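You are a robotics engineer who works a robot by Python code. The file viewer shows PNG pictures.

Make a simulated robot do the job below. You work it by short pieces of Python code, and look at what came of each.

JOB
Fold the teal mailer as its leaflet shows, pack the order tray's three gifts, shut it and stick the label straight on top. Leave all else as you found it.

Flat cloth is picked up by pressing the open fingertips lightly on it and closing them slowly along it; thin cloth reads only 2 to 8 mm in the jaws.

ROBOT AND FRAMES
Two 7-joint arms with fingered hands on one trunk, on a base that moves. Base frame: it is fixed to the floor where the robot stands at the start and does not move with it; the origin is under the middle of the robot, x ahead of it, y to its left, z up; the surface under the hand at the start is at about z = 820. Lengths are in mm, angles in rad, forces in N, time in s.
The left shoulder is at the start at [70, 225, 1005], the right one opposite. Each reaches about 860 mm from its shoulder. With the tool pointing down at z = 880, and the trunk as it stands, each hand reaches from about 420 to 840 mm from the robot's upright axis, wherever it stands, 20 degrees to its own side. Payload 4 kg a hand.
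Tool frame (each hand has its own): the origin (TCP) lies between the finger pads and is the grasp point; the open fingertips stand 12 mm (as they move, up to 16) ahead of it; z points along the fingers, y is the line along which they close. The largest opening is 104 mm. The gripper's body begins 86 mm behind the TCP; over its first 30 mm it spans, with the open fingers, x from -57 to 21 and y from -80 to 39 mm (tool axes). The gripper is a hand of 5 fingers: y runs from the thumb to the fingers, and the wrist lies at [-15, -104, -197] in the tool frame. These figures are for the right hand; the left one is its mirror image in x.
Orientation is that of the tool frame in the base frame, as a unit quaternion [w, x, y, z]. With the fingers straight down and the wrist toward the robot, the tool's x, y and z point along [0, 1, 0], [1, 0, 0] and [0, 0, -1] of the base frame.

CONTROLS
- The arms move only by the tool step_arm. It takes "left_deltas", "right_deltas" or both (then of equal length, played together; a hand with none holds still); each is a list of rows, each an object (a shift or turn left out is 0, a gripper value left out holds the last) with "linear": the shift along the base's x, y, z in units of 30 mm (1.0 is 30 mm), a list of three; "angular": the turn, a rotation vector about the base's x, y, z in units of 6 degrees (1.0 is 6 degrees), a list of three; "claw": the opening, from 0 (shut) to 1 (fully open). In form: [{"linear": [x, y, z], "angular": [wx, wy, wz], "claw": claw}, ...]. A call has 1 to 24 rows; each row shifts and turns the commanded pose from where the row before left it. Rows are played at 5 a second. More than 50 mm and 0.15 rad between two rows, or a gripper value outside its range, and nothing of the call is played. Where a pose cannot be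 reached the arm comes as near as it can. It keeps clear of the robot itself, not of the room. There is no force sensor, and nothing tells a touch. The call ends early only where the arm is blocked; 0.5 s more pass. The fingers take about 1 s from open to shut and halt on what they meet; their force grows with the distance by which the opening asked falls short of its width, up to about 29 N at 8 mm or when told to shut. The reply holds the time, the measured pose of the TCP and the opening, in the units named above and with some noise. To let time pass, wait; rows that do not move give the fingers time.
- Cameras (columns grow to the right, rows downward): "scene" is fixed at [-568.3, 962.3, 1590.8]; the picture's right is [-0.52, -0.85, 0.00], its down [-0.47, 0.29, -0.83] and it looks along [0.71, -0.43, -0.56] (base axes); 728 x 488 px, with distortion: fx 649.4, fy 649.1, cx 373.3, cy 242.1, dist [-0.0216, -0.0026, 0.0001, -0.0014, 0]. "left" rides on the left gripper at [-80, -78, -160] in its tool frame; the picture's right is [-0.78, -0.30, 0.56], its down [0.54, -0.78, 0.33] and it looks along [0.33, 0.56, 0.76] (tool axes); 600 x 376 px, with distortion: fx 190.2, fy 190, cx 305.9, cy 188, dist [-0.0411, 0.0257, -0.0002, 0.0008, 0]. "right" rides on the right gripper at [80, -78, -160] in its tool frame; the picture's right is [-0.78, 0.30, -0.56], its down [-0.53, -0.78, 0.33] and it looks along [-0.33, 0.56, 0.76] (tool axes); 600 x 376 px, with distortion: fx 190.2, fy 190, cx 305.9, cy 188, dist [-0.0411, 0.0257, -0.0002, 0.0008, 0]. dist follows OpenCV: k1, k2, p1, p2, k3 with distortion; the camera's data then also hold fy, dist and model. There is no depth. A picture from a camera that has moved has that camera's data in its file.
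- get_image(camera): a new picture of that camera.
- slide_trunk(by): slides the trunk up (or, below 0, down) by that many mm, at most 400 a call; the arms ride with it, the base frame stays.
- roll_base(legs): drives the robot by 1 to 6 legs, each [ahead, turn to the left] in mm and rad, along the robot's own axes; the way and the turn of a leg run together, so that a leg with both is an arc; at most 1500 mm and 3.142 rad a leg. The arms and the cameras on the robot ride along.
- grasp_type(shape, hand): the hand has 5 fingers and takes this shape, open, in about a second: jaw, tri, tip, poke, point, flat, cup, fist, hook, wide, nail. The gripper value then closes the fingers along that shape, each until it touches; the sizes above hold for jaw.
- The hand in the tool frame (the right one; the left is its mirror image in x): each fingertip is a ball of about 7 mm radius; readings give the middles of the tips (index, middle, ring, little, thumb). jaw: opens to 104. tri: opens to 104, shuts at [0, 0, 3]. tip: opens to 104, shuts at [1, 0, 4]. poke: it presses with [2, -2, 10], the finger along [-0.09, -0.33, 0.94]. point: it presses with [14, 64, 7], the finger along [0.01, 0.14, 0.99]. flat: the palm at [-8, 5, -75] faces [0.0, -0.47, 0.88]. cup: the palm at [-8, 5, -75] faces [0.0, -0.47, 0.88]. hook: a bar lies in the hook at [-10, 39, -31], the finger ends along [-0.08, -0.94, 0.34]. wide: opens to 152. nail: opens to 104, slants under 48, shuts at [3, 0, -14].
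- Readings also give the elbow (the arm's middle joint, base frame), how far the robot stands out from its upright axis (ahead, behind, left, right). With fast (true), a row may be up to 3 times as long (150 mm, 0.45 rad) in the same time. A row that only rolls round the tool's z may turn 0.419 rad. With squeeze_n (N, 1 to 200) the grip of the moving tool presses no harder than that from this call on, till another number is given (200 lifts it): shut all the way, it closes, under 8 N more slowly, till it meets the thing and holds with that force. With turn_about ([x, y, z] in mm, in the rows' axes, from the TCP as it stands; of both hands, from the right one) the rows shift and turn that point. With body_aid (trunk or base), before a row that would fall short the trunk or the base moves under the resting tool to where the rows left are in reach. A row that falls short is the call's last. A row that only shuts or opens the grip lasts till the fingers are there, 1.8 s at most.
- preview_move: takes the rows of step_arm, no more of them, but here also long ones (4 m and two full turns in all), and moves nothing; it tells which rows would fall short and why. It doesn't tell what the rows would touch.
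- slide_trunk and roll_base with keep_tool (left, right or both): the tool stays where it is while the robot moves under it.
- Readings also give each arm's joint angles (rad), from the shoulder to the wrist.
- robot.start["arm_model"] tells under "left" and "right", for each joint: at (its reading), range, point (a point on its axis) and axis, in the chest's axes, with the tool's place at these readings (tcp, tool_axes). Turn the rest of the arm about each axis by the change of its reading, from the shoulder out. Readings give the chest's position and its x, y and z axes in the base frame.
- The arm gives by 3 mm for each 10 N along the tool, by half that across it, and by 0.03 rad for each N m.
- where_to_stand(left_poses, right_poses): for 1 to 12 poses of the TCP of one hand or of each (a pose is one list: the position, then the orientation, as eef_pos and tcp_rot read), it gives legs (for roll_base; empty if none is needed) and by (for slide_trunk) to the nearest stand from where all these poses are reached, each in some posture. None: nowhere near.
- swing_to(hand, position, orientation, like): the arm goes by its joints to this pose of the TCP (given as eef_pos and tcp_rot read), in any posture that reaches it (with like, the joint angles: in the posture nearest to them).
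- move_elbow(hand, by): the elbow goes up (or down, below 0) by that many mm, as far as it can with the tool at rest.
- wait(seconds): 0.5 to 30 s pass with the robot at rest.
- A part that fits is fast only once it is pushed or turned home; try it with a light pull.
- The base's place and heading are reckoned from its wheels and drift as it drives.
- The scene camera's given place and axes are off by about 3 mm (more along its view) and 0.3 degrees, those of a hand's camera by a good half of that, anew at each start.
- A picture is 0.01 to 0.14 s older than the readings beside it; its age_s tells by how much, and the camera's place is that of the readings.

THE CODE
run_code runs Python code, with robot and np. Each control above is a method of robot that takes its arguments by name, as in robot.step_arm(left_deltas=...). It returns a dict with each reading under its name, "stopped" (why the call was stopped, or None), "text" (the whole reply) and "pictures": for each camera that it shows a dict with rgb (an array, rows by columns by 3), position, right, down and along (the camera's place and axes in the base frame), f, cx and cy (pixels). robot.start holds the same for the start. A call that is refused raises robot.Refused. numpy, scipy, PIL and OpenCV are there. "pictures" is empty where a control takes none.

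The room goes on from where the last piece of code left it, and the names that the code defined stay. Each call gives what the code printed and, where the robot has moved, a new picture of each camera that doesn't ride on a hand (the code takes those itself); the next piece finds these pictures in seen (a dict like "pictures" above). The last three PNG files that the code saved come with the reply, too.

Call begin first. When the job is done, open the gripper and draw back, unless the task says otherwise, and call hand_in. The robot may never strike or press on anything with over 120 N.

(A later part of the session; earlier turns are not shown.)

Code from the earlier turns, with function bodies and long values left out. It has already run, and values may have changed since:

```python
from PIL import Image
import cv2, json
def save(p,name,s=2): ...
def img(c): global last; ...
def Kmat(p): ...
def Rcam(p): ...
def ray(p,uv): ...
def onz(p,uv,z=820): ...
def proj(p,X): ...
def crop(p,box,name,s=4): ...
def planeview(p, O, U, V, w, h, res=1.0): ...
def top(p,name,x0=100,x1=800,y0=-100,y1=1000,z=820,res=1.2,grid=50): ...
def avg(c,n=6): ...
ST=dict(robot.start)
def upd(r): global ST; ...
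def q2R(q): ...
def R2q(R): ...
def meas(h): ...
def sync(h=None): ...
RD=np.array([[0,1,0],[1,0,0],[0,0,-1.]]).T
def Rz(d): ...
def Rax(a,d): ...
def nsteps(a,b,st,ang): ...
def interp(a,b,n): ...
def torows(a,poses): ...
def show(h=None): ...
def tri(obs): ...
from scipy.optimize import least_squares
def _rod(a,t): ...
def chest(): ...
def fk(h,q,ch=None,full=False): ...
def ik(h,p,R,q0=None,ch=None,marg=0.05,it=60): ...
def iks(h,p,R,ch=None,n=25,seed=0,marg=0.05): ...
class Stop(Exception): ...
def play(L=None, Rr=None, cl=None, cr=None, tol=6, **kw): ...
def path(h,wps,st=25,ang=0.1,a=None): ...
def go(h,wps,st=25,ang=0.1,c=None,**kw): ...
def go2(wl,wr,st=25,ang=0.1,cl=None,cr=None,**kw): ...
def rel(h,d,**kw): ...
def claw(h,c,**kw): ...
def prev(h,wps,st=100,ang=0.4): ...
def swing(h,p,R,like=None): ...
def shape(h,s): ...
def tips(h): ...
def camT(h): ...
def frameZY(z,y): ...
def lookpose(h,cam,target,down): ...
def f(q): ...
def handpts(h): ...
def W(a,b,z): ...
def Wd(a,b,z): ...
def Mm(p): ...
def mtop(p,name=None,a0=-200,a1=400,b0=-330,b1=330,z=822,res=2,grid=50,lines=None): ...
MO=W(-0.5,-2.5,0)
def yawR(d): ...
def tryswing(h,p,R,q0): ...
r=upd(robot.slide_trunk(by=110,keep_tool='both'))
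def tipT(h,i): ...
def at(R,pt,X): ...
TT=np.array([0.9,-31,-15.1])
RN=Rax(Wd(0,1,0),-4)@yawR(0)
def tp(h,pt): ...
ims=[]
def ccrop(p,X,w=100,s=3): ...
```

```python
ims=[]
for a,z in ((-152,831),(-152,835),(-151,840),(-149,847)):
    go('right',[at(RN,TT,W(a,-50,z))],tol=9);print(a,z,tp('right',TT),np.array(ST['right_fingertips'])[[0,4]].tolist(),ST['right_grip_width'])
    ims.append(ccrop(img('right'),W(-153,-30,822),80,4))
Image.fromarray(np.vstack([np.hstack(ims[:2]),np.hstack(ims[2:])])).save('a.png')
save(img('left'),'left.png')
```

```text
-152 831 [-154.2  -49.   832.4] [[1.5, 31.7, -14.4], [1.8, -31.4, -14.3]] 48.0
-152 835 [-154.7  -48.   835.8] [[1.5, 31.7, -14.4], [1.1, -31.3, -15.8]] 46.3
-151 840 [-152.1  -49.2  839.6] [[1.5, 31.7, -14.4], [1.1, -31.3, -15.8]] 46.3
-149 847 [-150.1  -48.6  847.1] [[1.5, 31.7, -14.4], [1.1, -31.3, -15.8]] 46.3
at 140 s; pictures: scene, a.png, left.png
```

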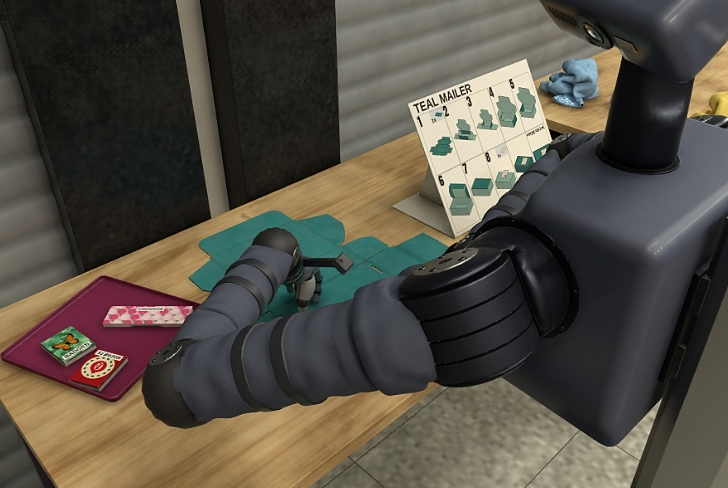

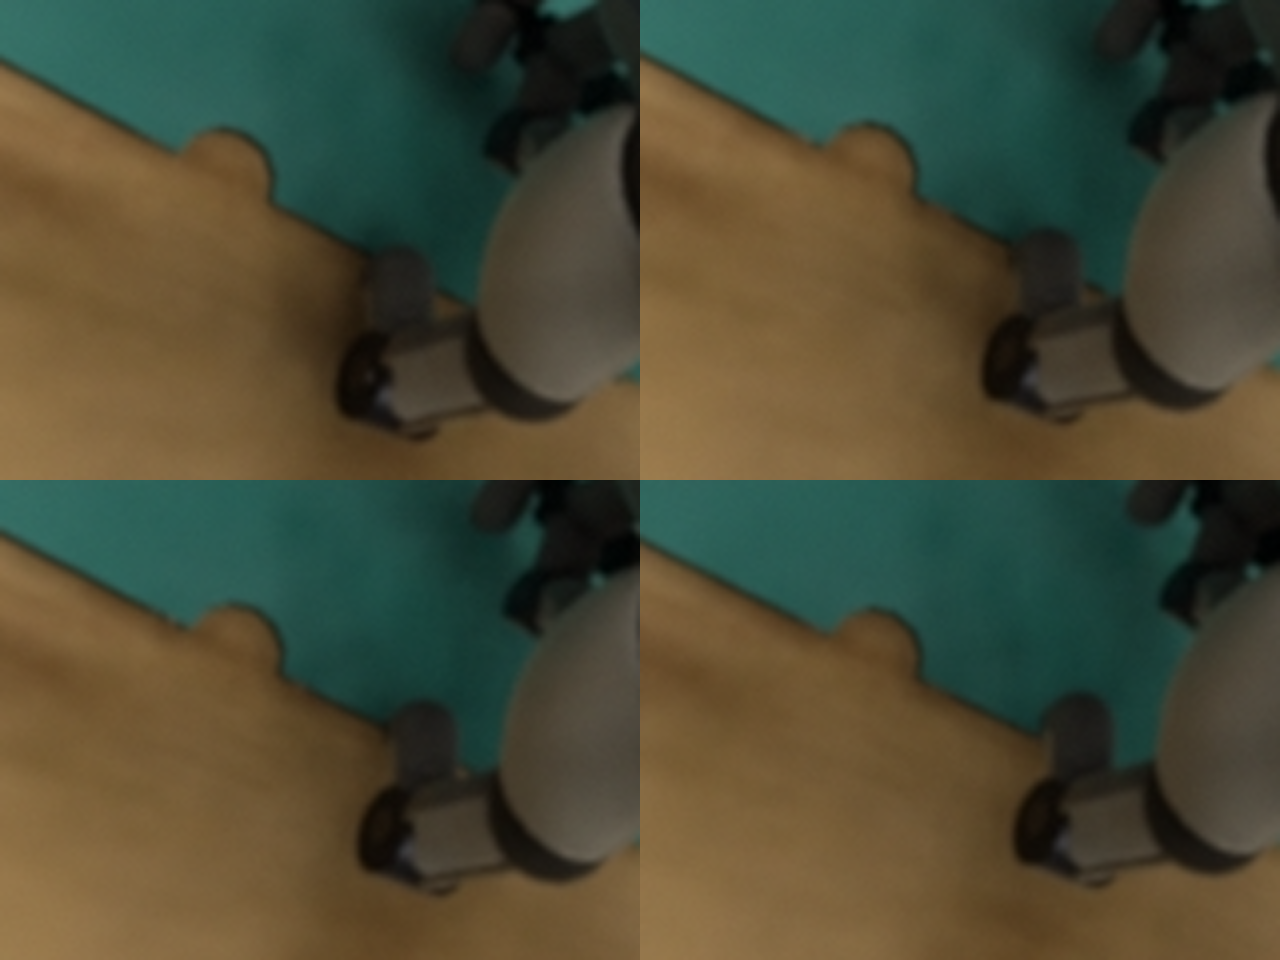

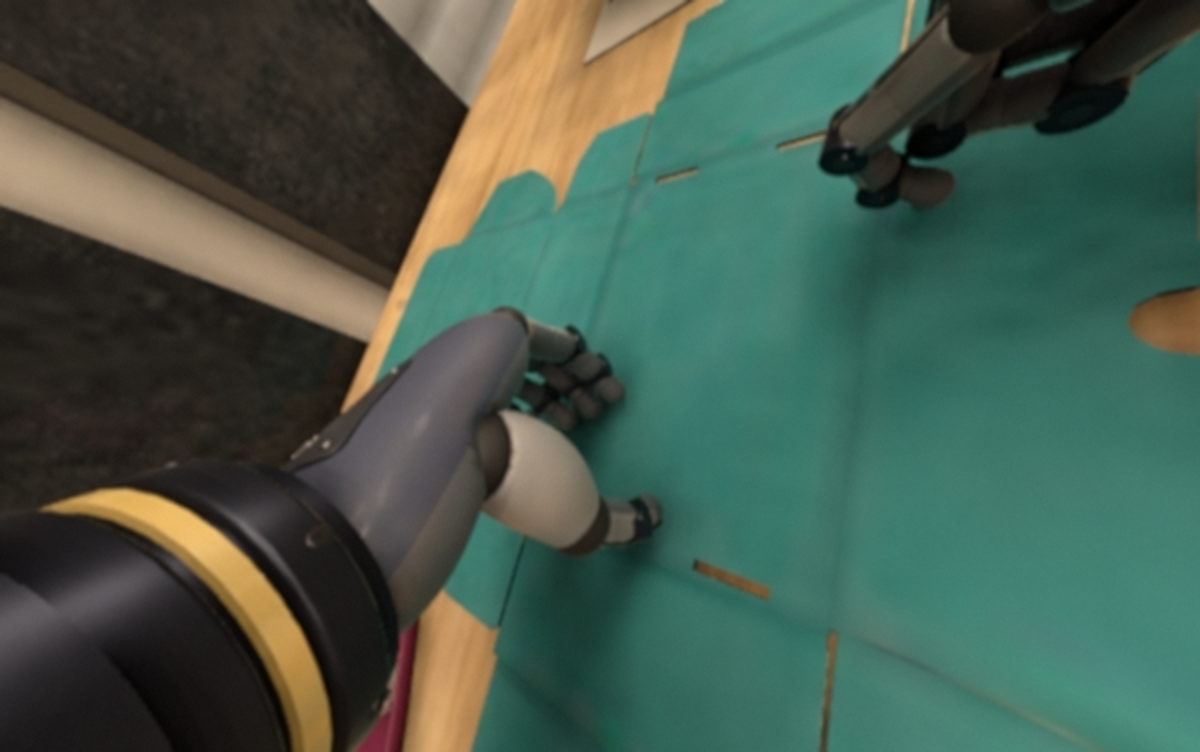

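```python
go('left',[W(25,70,829.5)],st=5,tol=9)
claw('right',0.28);print(ST['right_fingertips'],ST['right_grip_width'])
TT=tipT('right',4);RN=Rax(Wd(0,1,0),-2)@yawR(0)
go('right',[at(RN,TT,W(-164,-40,845))])
for z in (834,832,830,828,826):
    go('right',[at(RN,TT,W(-164,-40,z))],tol=9);print(z,Mm(tips('right'))[[0,4]].round(1).tolist())
ims=[ccrop(img('right'),W(-153,-30,822),80,4)]
claw('right',0,squeeze_n=5,tol=9);print(Mm(tips('right'))[[0,4]].round(1).tolist(),ST['right_grip_width'])
ims.append(ccrop(img('right'),W(-153,-30,822),80,4))
for i in range(2):
    rel('right',[0,0,8],tol=9);print(Mm(tips('right'))[[0,4]].round(1).tolist(),ST['right_grip_width'])
    ims.append(ccrop(img('right'),W(-153,-30,822),80,4))
Image.fromarray(np.vstack([np.hstack(ims[:2]),np.hstack(ims[2:])])).save('a.png')
```

```text
[[2.0, 20.9, -14.4], [-8.4, -3.5, -47.8], [-25.2, -7.1, -55.9], [-35.8, -9.7, -61.4], [1.5, -21.6, -15.0]] 28.8
834 [[-121.3, -39.1, 833.0], [-166.1, -38.1, 833.0]]
832 [[-122.5, -39.7, 832.5], [-167.2, -38.6, 832.5]]
830 [[-121.0, -40.2, 830.2], [-165.8, -39.2, 830.2]]
828 [[-122.1, -39.4, 830.5], [-166.7, -38.2, 829.6]]
826 [[-122.4, -38.4, 831.0], [-166.6, -38.0, 829.6]]
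[[-134.2, -35.2, 829.8], [-156.4, -37.1, 829.7]] 8.1
[[-139.4, -35.6, 833.7], [-153.9, -38.2, 834.0]] 0.0
[[-141.3, -34.8, 840.6], [-151.8, -38.3, 841.7]] 0.0
at 149 s; pictures: scene, a.png
```

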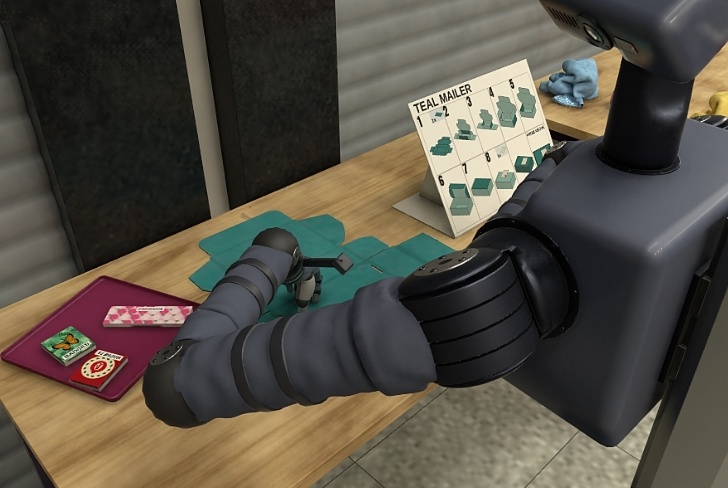

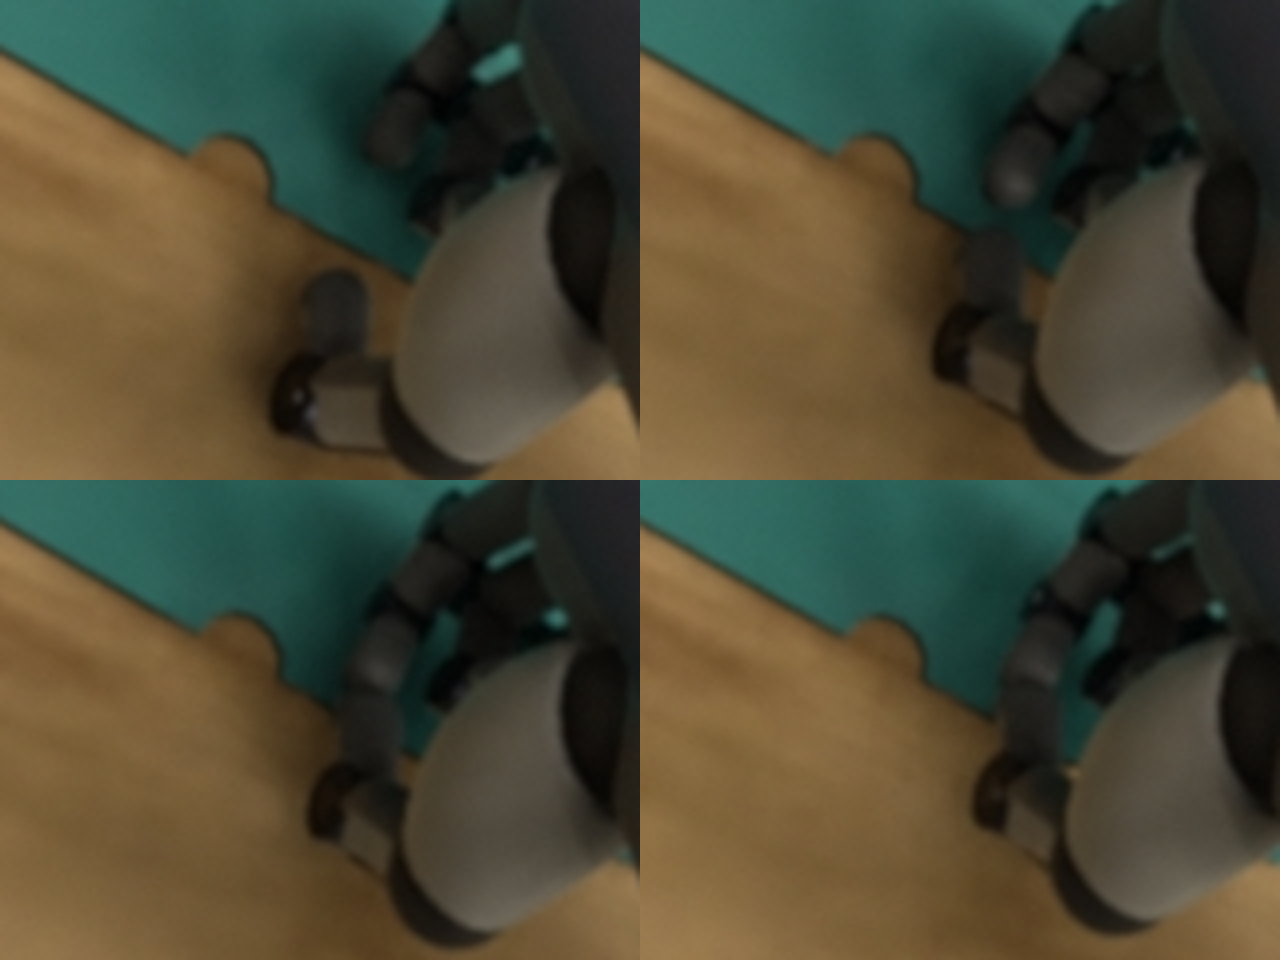

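```python
go2([(W(60,200,980),yawR(-20))],[(W(-20,-180,980),yawR(20))],st=25,tol=9,squeeze_n=200)
shape('right','jaw')
r=upd(robot.roll_base(legs=[[-130,0]]));upd(robot.wait(seconds=2));sync();print(ST['robot x, y, heading']);show()
go2([(W(-110,190,960),yawR(-10))],[(W(-110,-190,960),yawR(10))],st=25,tol=9,cl=0.5,cr=0.5)
upd(robot.wait(seconds=1))
PL=avg('left',3);PR=avg('right',3)
mtop(PL,'a.png',a0=-300,a1=300,z=823);mtop(PR,'b.png',a0=-300,a1=300,z=823)
```

```text
right jaw [[4.1, 54.7, 4.3], [-12.5, 51.4, 4.1], [-27.8, 49.4, 2.6], [-43.0, 42.6, -13.2], [0.0, -55.6, 2.4]] 91.1
[-384.7, 396.9, 0.187]
left pos [157.8 689.2 981. ] err [0. 0. 0.] rerr [0. 0. 0.] grip 52.3 elbow [-191.6, 904.5, 1130.9] q [1.162, 0.859, -1.147, 1.812, 1.011, -1.168, 0.545]
right pos [141.8 302.5 979.6] err [0. 0. 0.] rerr [0. 0. 0.] grip 97.5 elbow [-49.3, -51.6, 1205.1] q [1.513, 1.063, -1.635, 2.155, 0.988, -1.049, 0.915]
at 159 s; pictures: scene, a.png, b.png
```

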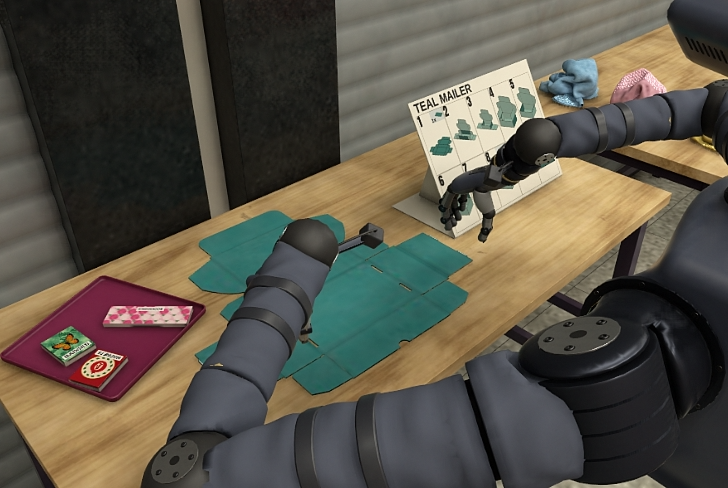

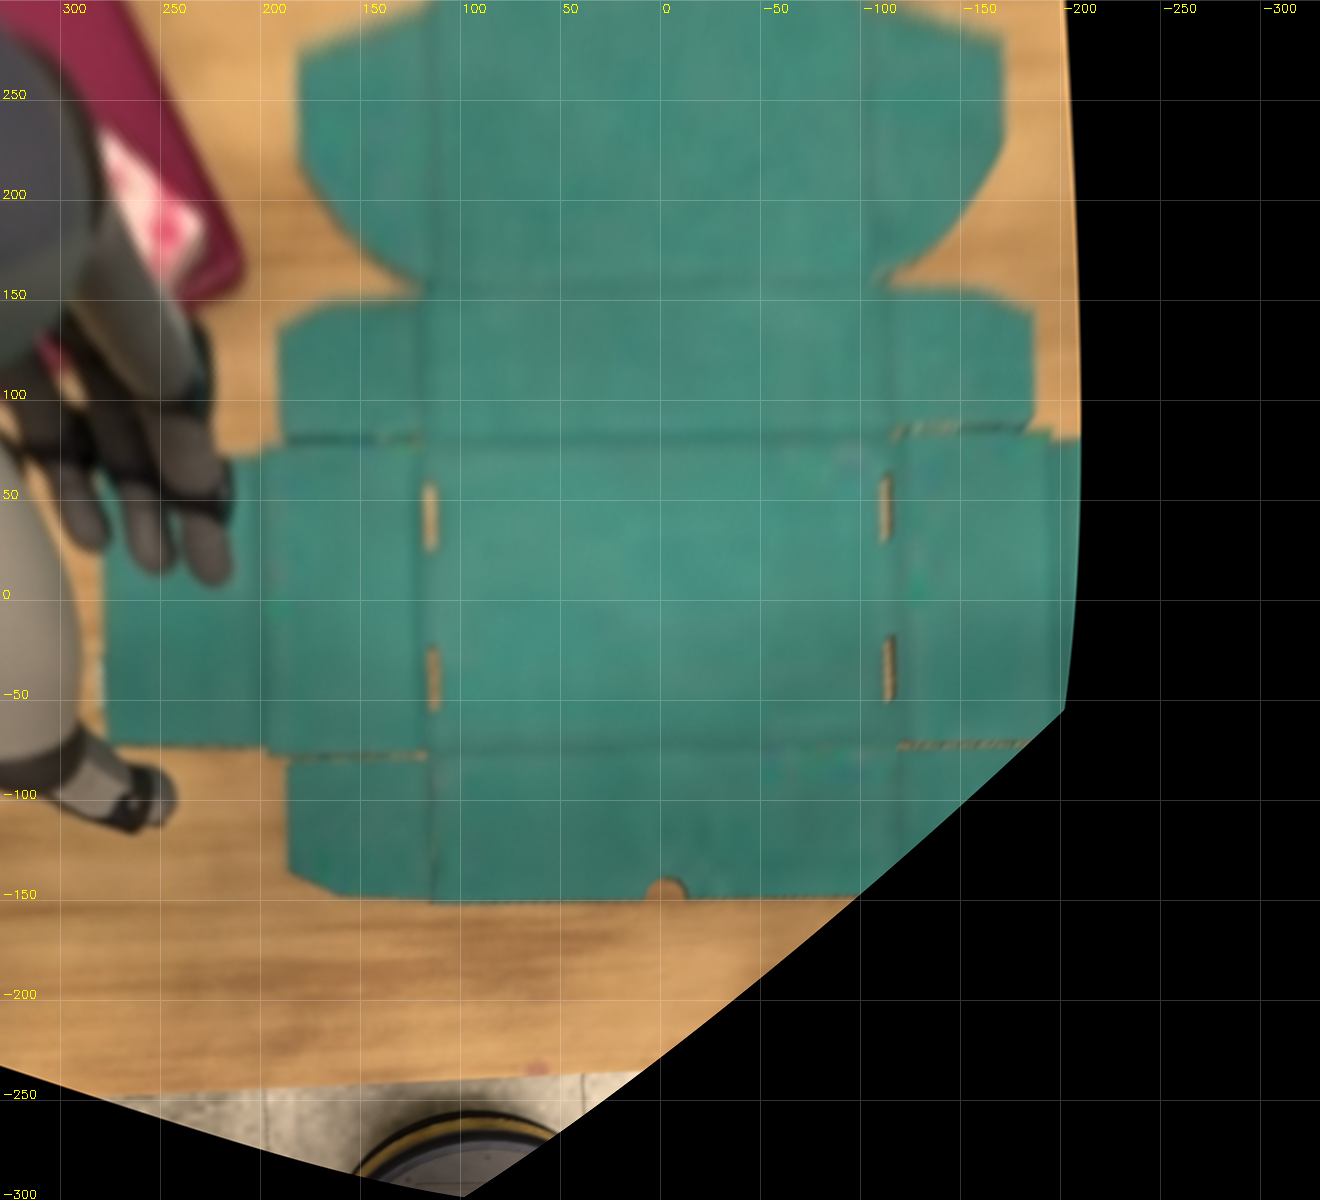

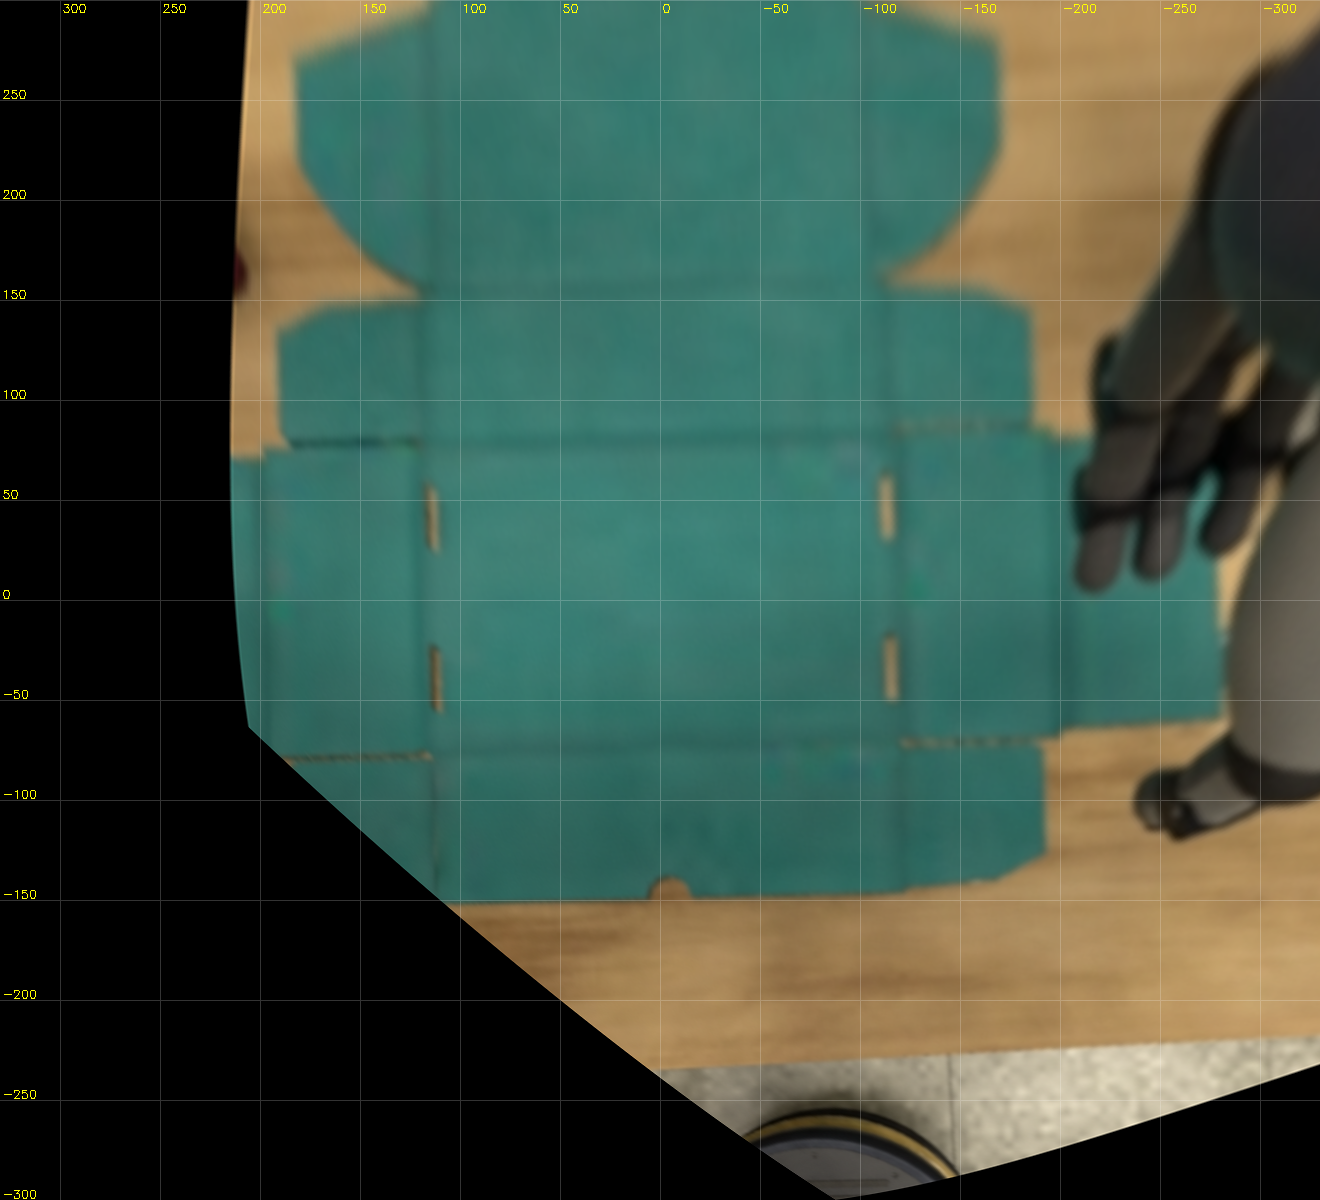

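```python
MO=W(-235,0,0);TH=12.8;MR=Rz(TH);RD0=MR@RD
lib2=r'''
ZB=822.0
DIM=dict(A=77,B=121,H=76,BW=118,EL=71,SO=77,SP=7,SI=74,HB=77,LL=149,LW=110,TL=69,TW=104)
def Tm(R=np.eye(3),t=(0,0,0)):
    T=np.eye(4);T[:3,:3]=R;T[:3,3]=t;return T
def hinge(t,ydir,ang):
    # child frame: y outward from the hinge, z inside normal, x along hinge
    y=np.array([ydir[0],ydir[1],0.]);z=np.array([0,0,1.]);x=np.cross(y,z)
    return Tm(np.array([x,y,z]).T@Rax([1,0,0],ang),(t[0],t[1],0))
ANG0=dict(F=0,K=0,FL=0,FR=0,KL=0,KR=0,SL=0,SR=0,PL=0,PR=0,IL=0,IR=0,LID=0,DL=0,DR=0,T=0)
BX=dict(a=238.2,b=-12.4,psi=-1.9,z=ZB,pitch=0,roll=0,**ANG0)
def frames(s):
    D=DIM
    T0=Tm(MR@Rz(s['psi'])@Rax([0,1,0],s['pitch'])@Rax([1,0,0],s['roll']),W(s['a'],s['b'],s['z']))
    F={'base':T0}
    F['F']=T0@hinge((-D['A'],0),(-1,0),s['F']);F['K']=T0@hinge((D['A'],0),(1,0),s['K'])
    F['FL']=F['F']@hinge((D['BW'],0),(1,0),s['FL']);F['FR']=F['F']@hinge((-D['BW'],0),(-1,0),s['FR'])
    F['KL']=F['K']@hinge((-D['BW'],0),(-1,0),s['KL']);F['KR']=F['K']@hinge((D['BW'],0),(1,0),s['KR'])
    for n,g in(('L',1),('R',-1)):
        F['S'+n]=T0@hinge((0,g*D['B']),(0,g),s['S'+n]);F['P'+n]=F['S'+n]@hinge((0,D['SO']),(0,1),s['P'+n]);F['I'+n]=F['P'+n]@hinge((0,D['SP']),(0,1),s['I'+n])
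    F['LID']=F['K']@hinge((0,D['HB']),(0,1),s['LID']);F['T']=F['LID']@hinge((0,D['LL']),(0,1),s['T'])
    F['DL']=F['LID']@hinge((-D['LW'],0),(-1,0),s['DL']);F['DR']=F['LID']@hinge((D['LW'],0),(1,0),s['DR'])
    return F
def polys():
    D=DIM;rect=lambda w,l:[(-w,0),(w,0),(w,l),(-w,l)]
    ear=np.array([(3,0),(74,0),(70.5,46),(58,71),(6,71),(3,68)],float);dust=np.array([(1,0),(3,9),(11,22),(30,43),(66,66.5),(118,66.5),(141,0)],float);m=np.array([-1,1])
    P={'base':[(-D['A'],-D['B']),(D['A'],-D['B']),(D['A'],D['B']),(-D['A'],D['B'])],
     'F':[(-D['BW'],0),(D['BW'],0),(D['BW'],D['H']),(10.5,D['H']),(7.4,D['H']-7.4),(0,D['H']-10.5),(-7.4,D['H']-7.4),(-10.5,D['H']),(-D['BW'],D['H'])],'K':rect(D['BW'],D['HB']),
     'FL':ear*m,'FR':ear,'KL':ear,'KR':ear*m,'LID':rect(D['LW'],D['LL']),'DL':dust,'DR':dust*m,
     'T':[(-104,0),(104,0),(104,50),(98,63),(85,69),(-85,69),(-98,63),(-104,50)]}
    L=D['SI']
    for n in 'LR':
        P['S'+n]=rect(D['A'],D['SO']);P['P'+n]=rect(73.5,D['SP'])
        P['I'+n]=[(-73.5,0),(73.5,0),(70.5,L),(53,L),(53,L+3),(27,L+3),(27,L),(-27,L),(-27,L+3),(-53,L+3),(-53,L),(-70.5,L)]
    return {k:np.array(v,float) for k,v in P.items()}
def ppt(name,xy,s=None,z=0):
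    T=frames(s or BX)[name];xy=np.array(xy,float).reshape(-1,2)
    return (np.c_[xy,np.full(len(xy),z),np.ones(len(xy))]@T.T)[:,:3].squeeze()
def wire(s=None):
    s=s or BX;F=frames(s);out={}
    for k,v in polys().items(): out[k]=(np.c_[v,np.zeros(len(v)),np.ones(len(v))]@F[k].T)[:,:3]
    for i,(x,y) in enumerate([(40,114.5),(-40,114.5),(40,-114.5),(-40,-114.5)]):
        v=np.array([(x-16,y-2.5),(x+16,y-2.5),(x+16,y+2.5),(x-16,y+2.5)]);out['slot%d'%i]=(np.c_[v,np.zeros(4),np.ones(4)]@F['base'].T)[:,:3]
    return out
def overlay(p,name=None,s=None,sc=2,box=None,only=None,pts=None,draw=True,gam=0.8,ticks=False):
    rgb=(255*(p['rgb']/255.)**gam).astype('u1')
    box=box or (0,0,rgb.shape[1],rgb.shape[0])
    im=cv2.resize(rgb[box[1]:box[3],box[0]:box[2]],None,fx=sc,fy=sc,interpolation=cv2.INTER_CUBIC)
    def px(X):
        Y=(X-np.array(p['position']))@Rcam(p).T;ok=(Y[:,2]>20)&(np.hypot(Y[:,0],Y[:,1])<2.2*Y[:,2])
        return (proj(p,X)-box[:2]+0.5)*sc-0.5,ok
    if draw:
        for k,v in wire(s).items():
            if only and k not in only: continue
            for i in range(len(v)):
                n=max(2,int(np.linalg.norm(v[i]-v[i-1])/3));uv,ok=px(np.linspace(v[i-1],v[i],n))
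                for u,o in zip(uv,ok):
                    if o: cv2.circle(im,(int(u[0]*8),int(u[1]*8)),5,(255,60,60) if k[0] in 'bsLTP' else (255,255,0),-1,cv2.LINE_AA,3)
    if pts is not None:
        uv,ok=px(np.array(pts,float).reshape(-1,3))
        for u,o in zip(uv,ok):
            if o: cv2.drawMarker(im,(int(u[0]),int(u[1])),(255,0,255),cv2.MARKER_CROSS,10,1)
    if name: Image.fromarray(im).save(name)
    return im
def both(name='a.png',n=2,sc=2,**kw):
    global PL,PR
    PL=avg('left',n);PR=avg('right',n)
    im=np.vstack([overlay(PL,sc=sc,**kw),overlay(PR,sc=sc,**kw)]);Image.fromarray(im).save(name)
def Bp(a,b,z,s=None):
    s=s or BX;return W(s['a'],s['b'],0)+MR@Rz(s['psi'])@np.array([a,b,z],float)
def Bd(a,b,z): return MR@Rz(BX['psi'])@np.array([a,b,z],float)
def Bm(p): return ((np.array(p,float)-W(BX['a'],BX['b'],0))@(MR@Rz(BX['psi']))).round(1)
def ByR(d): return Rz(TH+BX['psi']+d)@RD
def tealness(p):
    x=p['rgb'].astype('f4')+4
    return cv2.GaussianBlur((x[...,1]-x[...,0])/(x[...,1]+x[...,0]),(0,0),0.6)
'''
open('lib2.py','w').write(lib2);exec(lib2)
go2([(Bp(0,110,880),ByR(-25))],[(Bp(0,-110,880),ByR(25))],st=25,tol=9,cl=0.6,cr=0.6)
go2([Bp(0,110,840)],[Bp(0,-110,840)],st=15,tol=9);show()
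print(Bm(tips('left')),Bm(tips('right')))
go2([Bp(0,110,832)],[Bp(0,-110,832)],st=4,tol=9);show()
BX.update(a=108,b=-12,psi=0)
go2([(Bp(0,110,832),ByR(-25))],[(Bp(0,-110,832),ByR(25))],st=10,tol=9);show()
go2([Bp(0,110,880)],[Bp(0,-110,880)],st=10,tol=9)
both()
```

```text
left pos [244.6 616.3 839.7] err [ 0.1  1.7 -0.3] rerr [-0. -0.  0.] grip 61.2 elbow [-118.4, 809.2, 1071.9] q [1.054, 0.471, -1.269, 1.292, 0.86, -0.892, 0.436]
right pos [285.1 399.2 840.6] err [-1.   0.7  0.6] rerr [ 0.2 -0.1 -0.3] grip 61.5 elbow [29.4, 87.9, 1135.7] q [1.304, 0.539, -1.696, 1.307, 1.052, -0.677, 0.585]
[[ 32.7  90.5 835.4]
 [ 40.  105.1 835.1]
 [ 46.6 119.5 838.9]
 [ 56.1 134.3 852.2]
 [-35.7 127.7 836.8]] [[  31.3  -87.8  836.7]
 [  38.1 -102.8  836.5]
 [  45.7 -118.9  840.9]
 [  54.1 -129.9  852.2]
 [ -36.3 -125.7  837.7]]
left pos [243.3 614.4 835.1] err [-1.2 -0.2  3.1] rerr [ 0.1 -0.3  0. ] grip 61.6 elbow [-122.9, 810.7, 1067.6] q [1.044, 0.466, -1.269, 1.279, 0.85, -0.876, 0.435]
right pos [285.1 397.9 834.5] err [-1.  -0.6  2.5] rerr [ 0.1 -0.5 -0.3] grip 61.5 elbow [29.9, 89.9, 1131.1] q [1.292, 0.534, -1.695, 1.292, 1.044, -0.663, 0.583]
left pos [113.9 585.5 834. ] err [0.  0.2 2. ] rerr [-0.1 -0.4  0.3] grip 65.3 elbow [-185.6, 858.2, 1053.1] q [0.885, 0.681, -1.293, 1.857, 0.555, -1.07, 0.84]
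right pos [163.1 369.4 833.2] err [ 0.5 -1.4  1.2] rerr [ 0.2 -0.4 -0.3] grip 61.9 elbow [-8.4, 15.1, 1125.9] q [1.208, 0.789, -1.691, 1.836, 0.684, -0.812, 0.922]
at 168 s; pictures: scene, a.png
```

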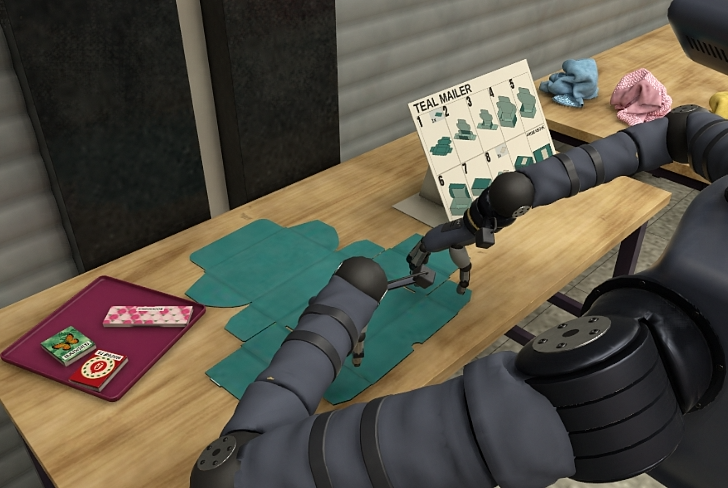

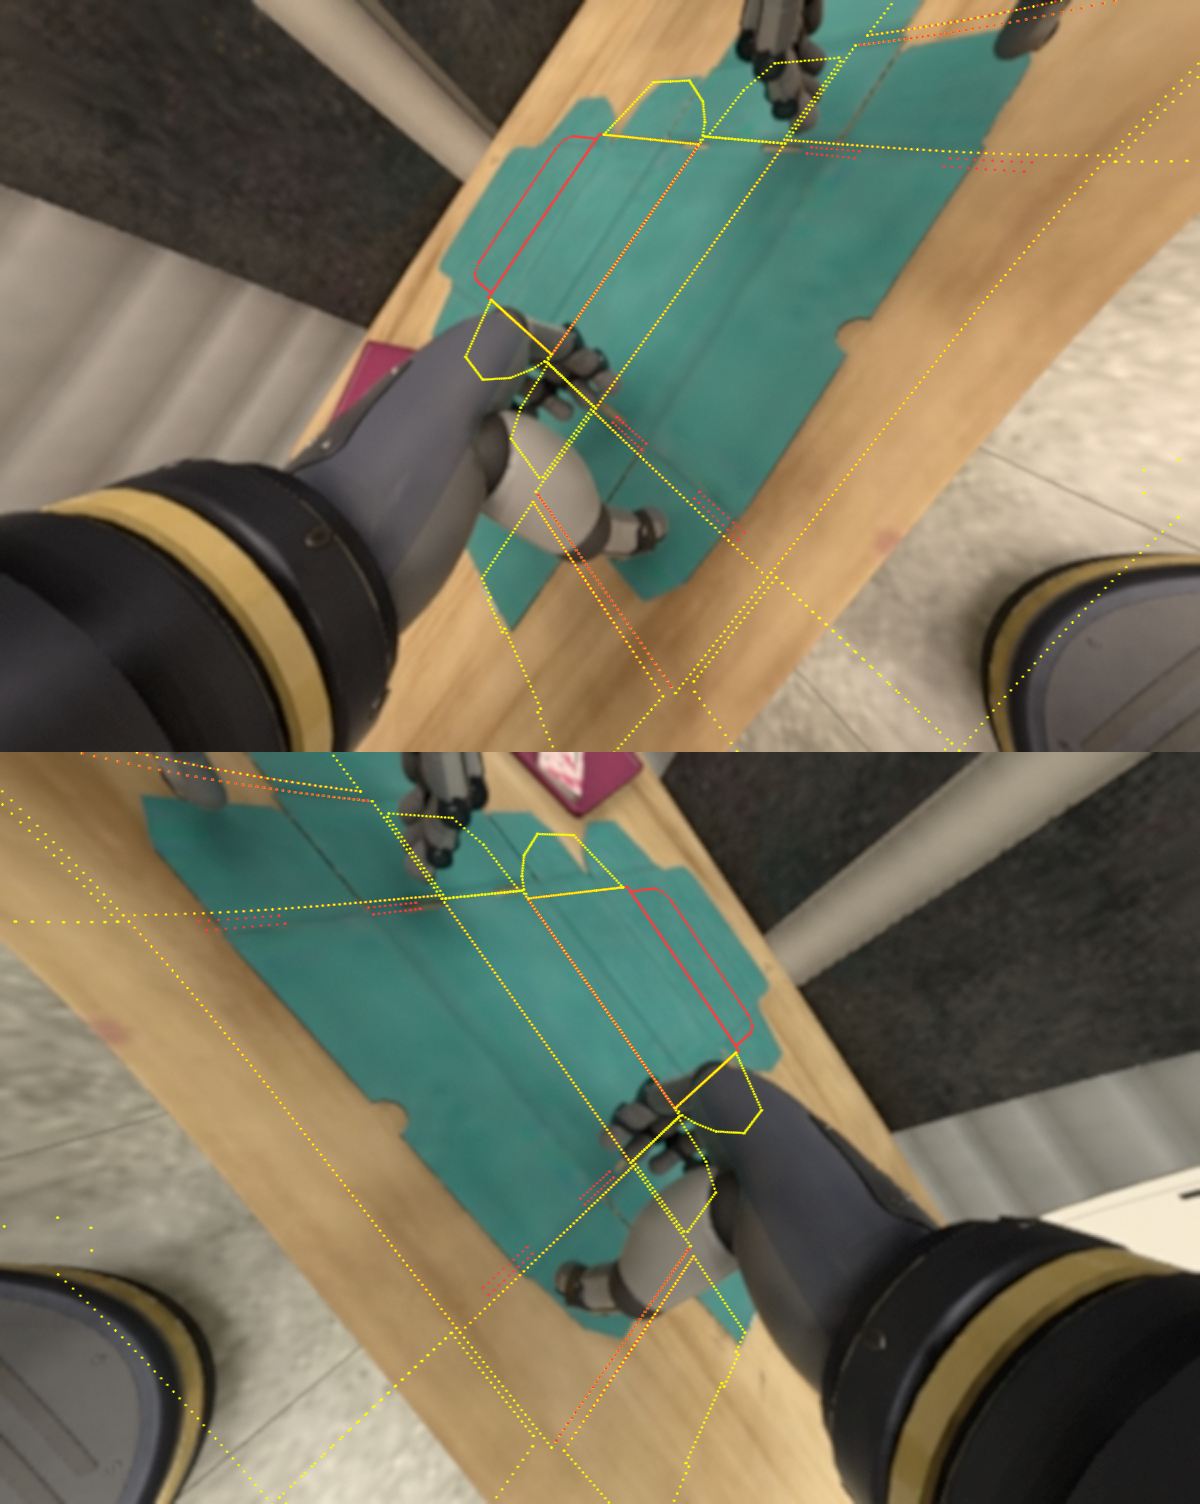

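```python
lib3=r'''
from scipy.ndimage import map_coordinates
def edgesamples(s,only=None,step=6):
    out=[];P=polys()
    for k,v in P.items():
        if only and k not in only: continue
        for i in range(len(v)):
            n=int(np.linalg.norm(v[i]-v[i-1])/step)
            if n<1: continue
            d=(v[i]-v[i-1])/np.linalg.norm(v[i]-v[i-1])
            for t in (np.arange(n)+.5)/n: out.append((k,v[i-1]+(v[i]-v[i-1])*t,d))
    return out
def sampX(sm,s):
    F=frames(s);return np.array([F[k][:3,:2]@x+F[k][:3,3] for k,x,d in sm]),np.array([F[k][:3,:2]@d for k,x,d in sm])
def hidden(X,cam,s,own):
    from matplotlib.path import Path
    F=frames(s);h=np.zeros(len(X),bool)
    for k,v in polys().items():
        Ti=np.linalg.inv(F[k]);x=X@Ti[:3,:3].T+Ti[:3,3];c=Ti[:3,:3]@cam+Ti[:3,3]
        t=x[:,2]/(x[:,2]-c[2]+1e-9);q=x[:,:2]+(c[:2]-x[:,:2])*t[:,None]
        h|=(t>0)&(t<1)&(np.abs(x[:,2])>3)&inpoly(q,v)
    return h
def inpoly(q,v):
    ins=np.zeros(len(q),bool)
    for i in range(len(v)):
        a,b=v[i-1],v[i]
        if a[1]!=b[1]: ins^=((a[1]>q[:,1])!=(b[1]>q[:,1]))&(q[:,0]<(b[0]-a[0])*(q[:,1]-a[1])/(b[1]-a[1])+a[0])
    return ins
def raycast(s,cam,D):
    F=frames(s);best=np.full(len(D),np.inf)
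    for k,v in polys().items():
        Ti=np.linalg.inv(F[k]);d=D@Ti[:3,:3].T;c=Ti[:3,:3]@cam+Ti[:3,3]
        t=-c[2]/(d[:,2]+1e-12);q=c[:2]+d[:,:2]*t[:,None]
        ok=(t>0)&inpoly(q,v);best=np.where(ok&(t<best),t,best)
    return best
def fit(ps,keys=('a','b','psi'),s=None,only=None,rads=(14,7,4),apply=True,verbose=True):
    s=dict(s or BX);sm=edgesamples(s,only)
    TE=[tealness(p) for p in ps];RE=[cv2.GaussianBlur(p['rgb'][...,0].astype('f4'),(0,0),0.6) for p in ps]
    for rad in rads:
        X,Dr=sampX(sm,s);obs=[]
        for p,te,re in zip(ps,TE,RE):
            cam=np.array(p['position'],float);Y=(X-cam)@Rcam(p).T
            idx=np.where((Y[:,2]>20)&(np.hypot(Y[:,0],Y[:,1])<2.0*Y[:,2]))[0]
            if not len(idx): continue
            uv=proj(p,X[idx]);t=proj(p,X[idx]+Dr[idx])-uv;t/=np.linalg.norm(t,axis=1,keepdims=True)+1e-9;n=np.c_[-t[:,1],t[:,0]]
            h1=np.isfinite(raycast(s,cam,ray(p,uv+2.5*n)));h2=np.isfinite(raycast(s,cam,ray(p,uv-2.5*n)))
            sil=h1!=h2;n=np.where(h1[:,None],-n,n)
            H,Wi=te.shape;I=[];N=[];Q=[]
            for j in np.where(sil)[0]:
                if not(4<uv[j,0]<Wi-5 and 4<uv[j,1]<H-5):continue
                ts=np.arange(-rad-3,rad+3.01,.25);q=uv[j]+ts[:,None]*n[j]
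                a=map_coordinates(te,[q[:,1],q[:,0]],order=1,mode='nearest');b=map_coordinates(re,[q[:,1],q[:,0]],order=1,mode='nearest')
                c=[i for i in range(12,len(ts)-12) if a[i-1]>=0.08>a[i] and a[i-10]>0.15 and a[i+10]<0.04 and b[i+10]>b[i-10]+25]
                if not c: continue
                i=min(c,key=lambda i:abs(ts[i]));mid=(b[i-10]+b[i+10])/2;seg=b[i-10:i+11];k=np.where((seg[:-1]<mid)&(seg[1:]>=mid))[0]
                if not len(k):continue
                I.append(idx[j]);N.append(n[j]);Q.append(uv[j]+n[j]*(ts[i-10+k[-1]]+.125))
            if I: obs.append((p,np.array(I),np.array(N),np.array(Q)))
        def res(x):
            s2=dict(s);s2.update(zip(keys,x));X,_=sampX(sm,s2)
            return np.concatenate([((proj(p,X[I])-Q)*N).sum(1) for p,I,N,Q in obs]+[(x-x0)*0.02])
        x0=np.array([s[k] for k in keys],float)
        o=least_squares(res,x0,loss='soft_l1',f_scale=0.7);s.update(zip(keys,[float(v) for v in o.x]))
    sd=np.sqrt(np.diag(np.linalg.inv(o.jac.T@o.jac)))
    if verbose: print('fit',{k:(round(s[k],1),round(float(e),1)) for k,e in zip(keys,sd)},'n',[len(b[1]) for b in obs],'med',np.median(np.abs(o.fun)).round(2))
    if apply: BX.update(s)
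    return s
'''
open('lib3.py','w').write(lib3);exec(lib3)
BX.update(a=205,b=-12,psi=0)
fit([PL,PR],rads=(25,14,7,4));fit([PL,PR],keys=('a','b','psi','z'),apply=False)
Image.fromarray(np.vstack([overlay(PL),overlay(PR)])).save('a.png')
```

```text
fit {'a': (217.3, 0.1), 'b': (-9.4, 0.2), 'psi': (4.1, 0.1)} n [230, 221] med 0.38
fit {'a': (217.1, 0.1), 'b': (-9.5, 0.2), 'psi': (4.1, 0.1), 'z': (822.3, 0.2)} n [230, 221] med 0.38
at 168 s; pictures: a.png
```

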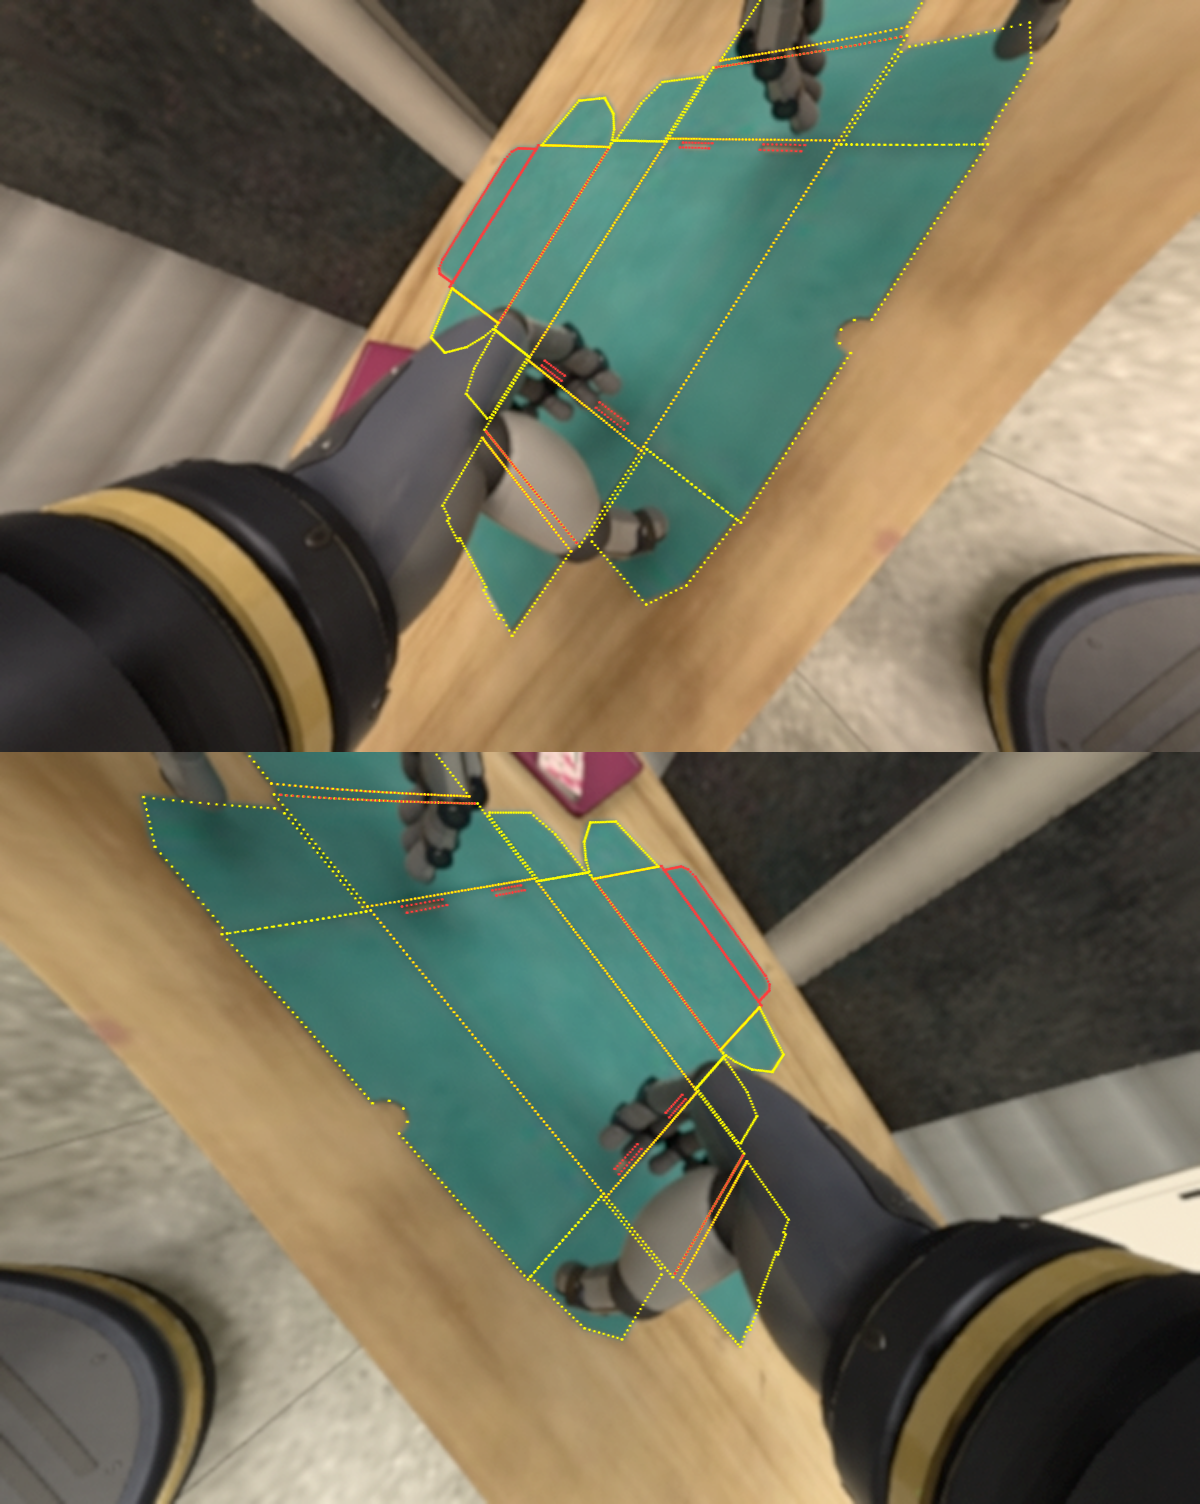

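```python
go2([(Bp(0,200,900),yawR(-10))],[(Bp(-20,-200,900),yawR(0))],st=25,tol=9)
shape('left','poke');shape('right','poke');upd(robot.wait(seconds=1))
print(ST['left_fingertips'],ST['right_fingertips'])
iL=tipT('left',0);iR=tipT('right',0)
RL=yawR(-10);RR=yawR(0)
go2([at(RL,iL,Bp(92,228,870))],[at(RR,iR,Bp(92,-222,870))],st=25,tol=9);show()
go2([at(RL,iL,Bp(92,228,836))],[at(RR,iR,Bp(92,-222,836))],st=15,tol=9)
go2([at(RL,iL,Bp(92,228,827))],[at(RR,iR,Bp(92,-222,827))],st=4,tol=9)
print(Bm(tips('left')),Bm(tips('right')))
both()
```

```text
left poke [[-2.1, 4.1, 3.9], [8.5, -3.4, -43.6], [25.0, -7.3, -49.0], [38.1, -7.7, -56.1], [-12.0, -0.3, -36.2]] 0.0
right poke [[3.0, -4.7, 1.6], [-8.6, -2.7, -41.9], [-25.1, -7.4, -51.7], [-37.3, -9.4, -55.7], [15.6, 5.4, -36.7]] 0.0
[[-2.1, 0.9, 2.8], [8.9, -3.0, -47.0], [24.6, -7.0, -55.1], [38.1, -8.8, -61.2], [-5.8, -2.5, -40.9]] [[3.8, -7.5, -0.3], [-8.6, -3.7, -46.9], [-25.6, -6.8, -55.8], [-37.9, -7.5, -61.9], [14.9, 2.4, -35.7]]
left pos [264.9 751.4 873.8] err [-0.1 -0.3  1. ] rerr [ 0.  -0.2 -0.2] grip 0.0 elbow [-140.5, 844.9, 1094.2] q [1.093, 0.597, -1.175, 1.183, 0.887, -0.93, 0.475]
right pos [405.7 315.8 868.8] err [ 0.7 -1.3 -0.9] rerr [-0.1  0.2 -0.1] grip 0.0 elbow [41.2, 135.0, 1136.9] q [1.318, 0.405, -1.557, 0.773, 1.169, -0.754, 0.499]
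[[ 90.8 229.5 828.1]
 [ 89.5 241.1 877.9]
 [ 89.5 257.3 886. ]
 [ 91.1 270.8 892.1]
 [ 86.4 226.7 871.8]] [[  91.8 -221.8  828.4]
 [  94.7 -234.4  875. ]
 [  90.4 -251.1  883.9]
 [  88.8 -263.3  890.1]
 [ 102.2 -211.2  863.1]]
at 178 s; pictures: scene, a.png
```

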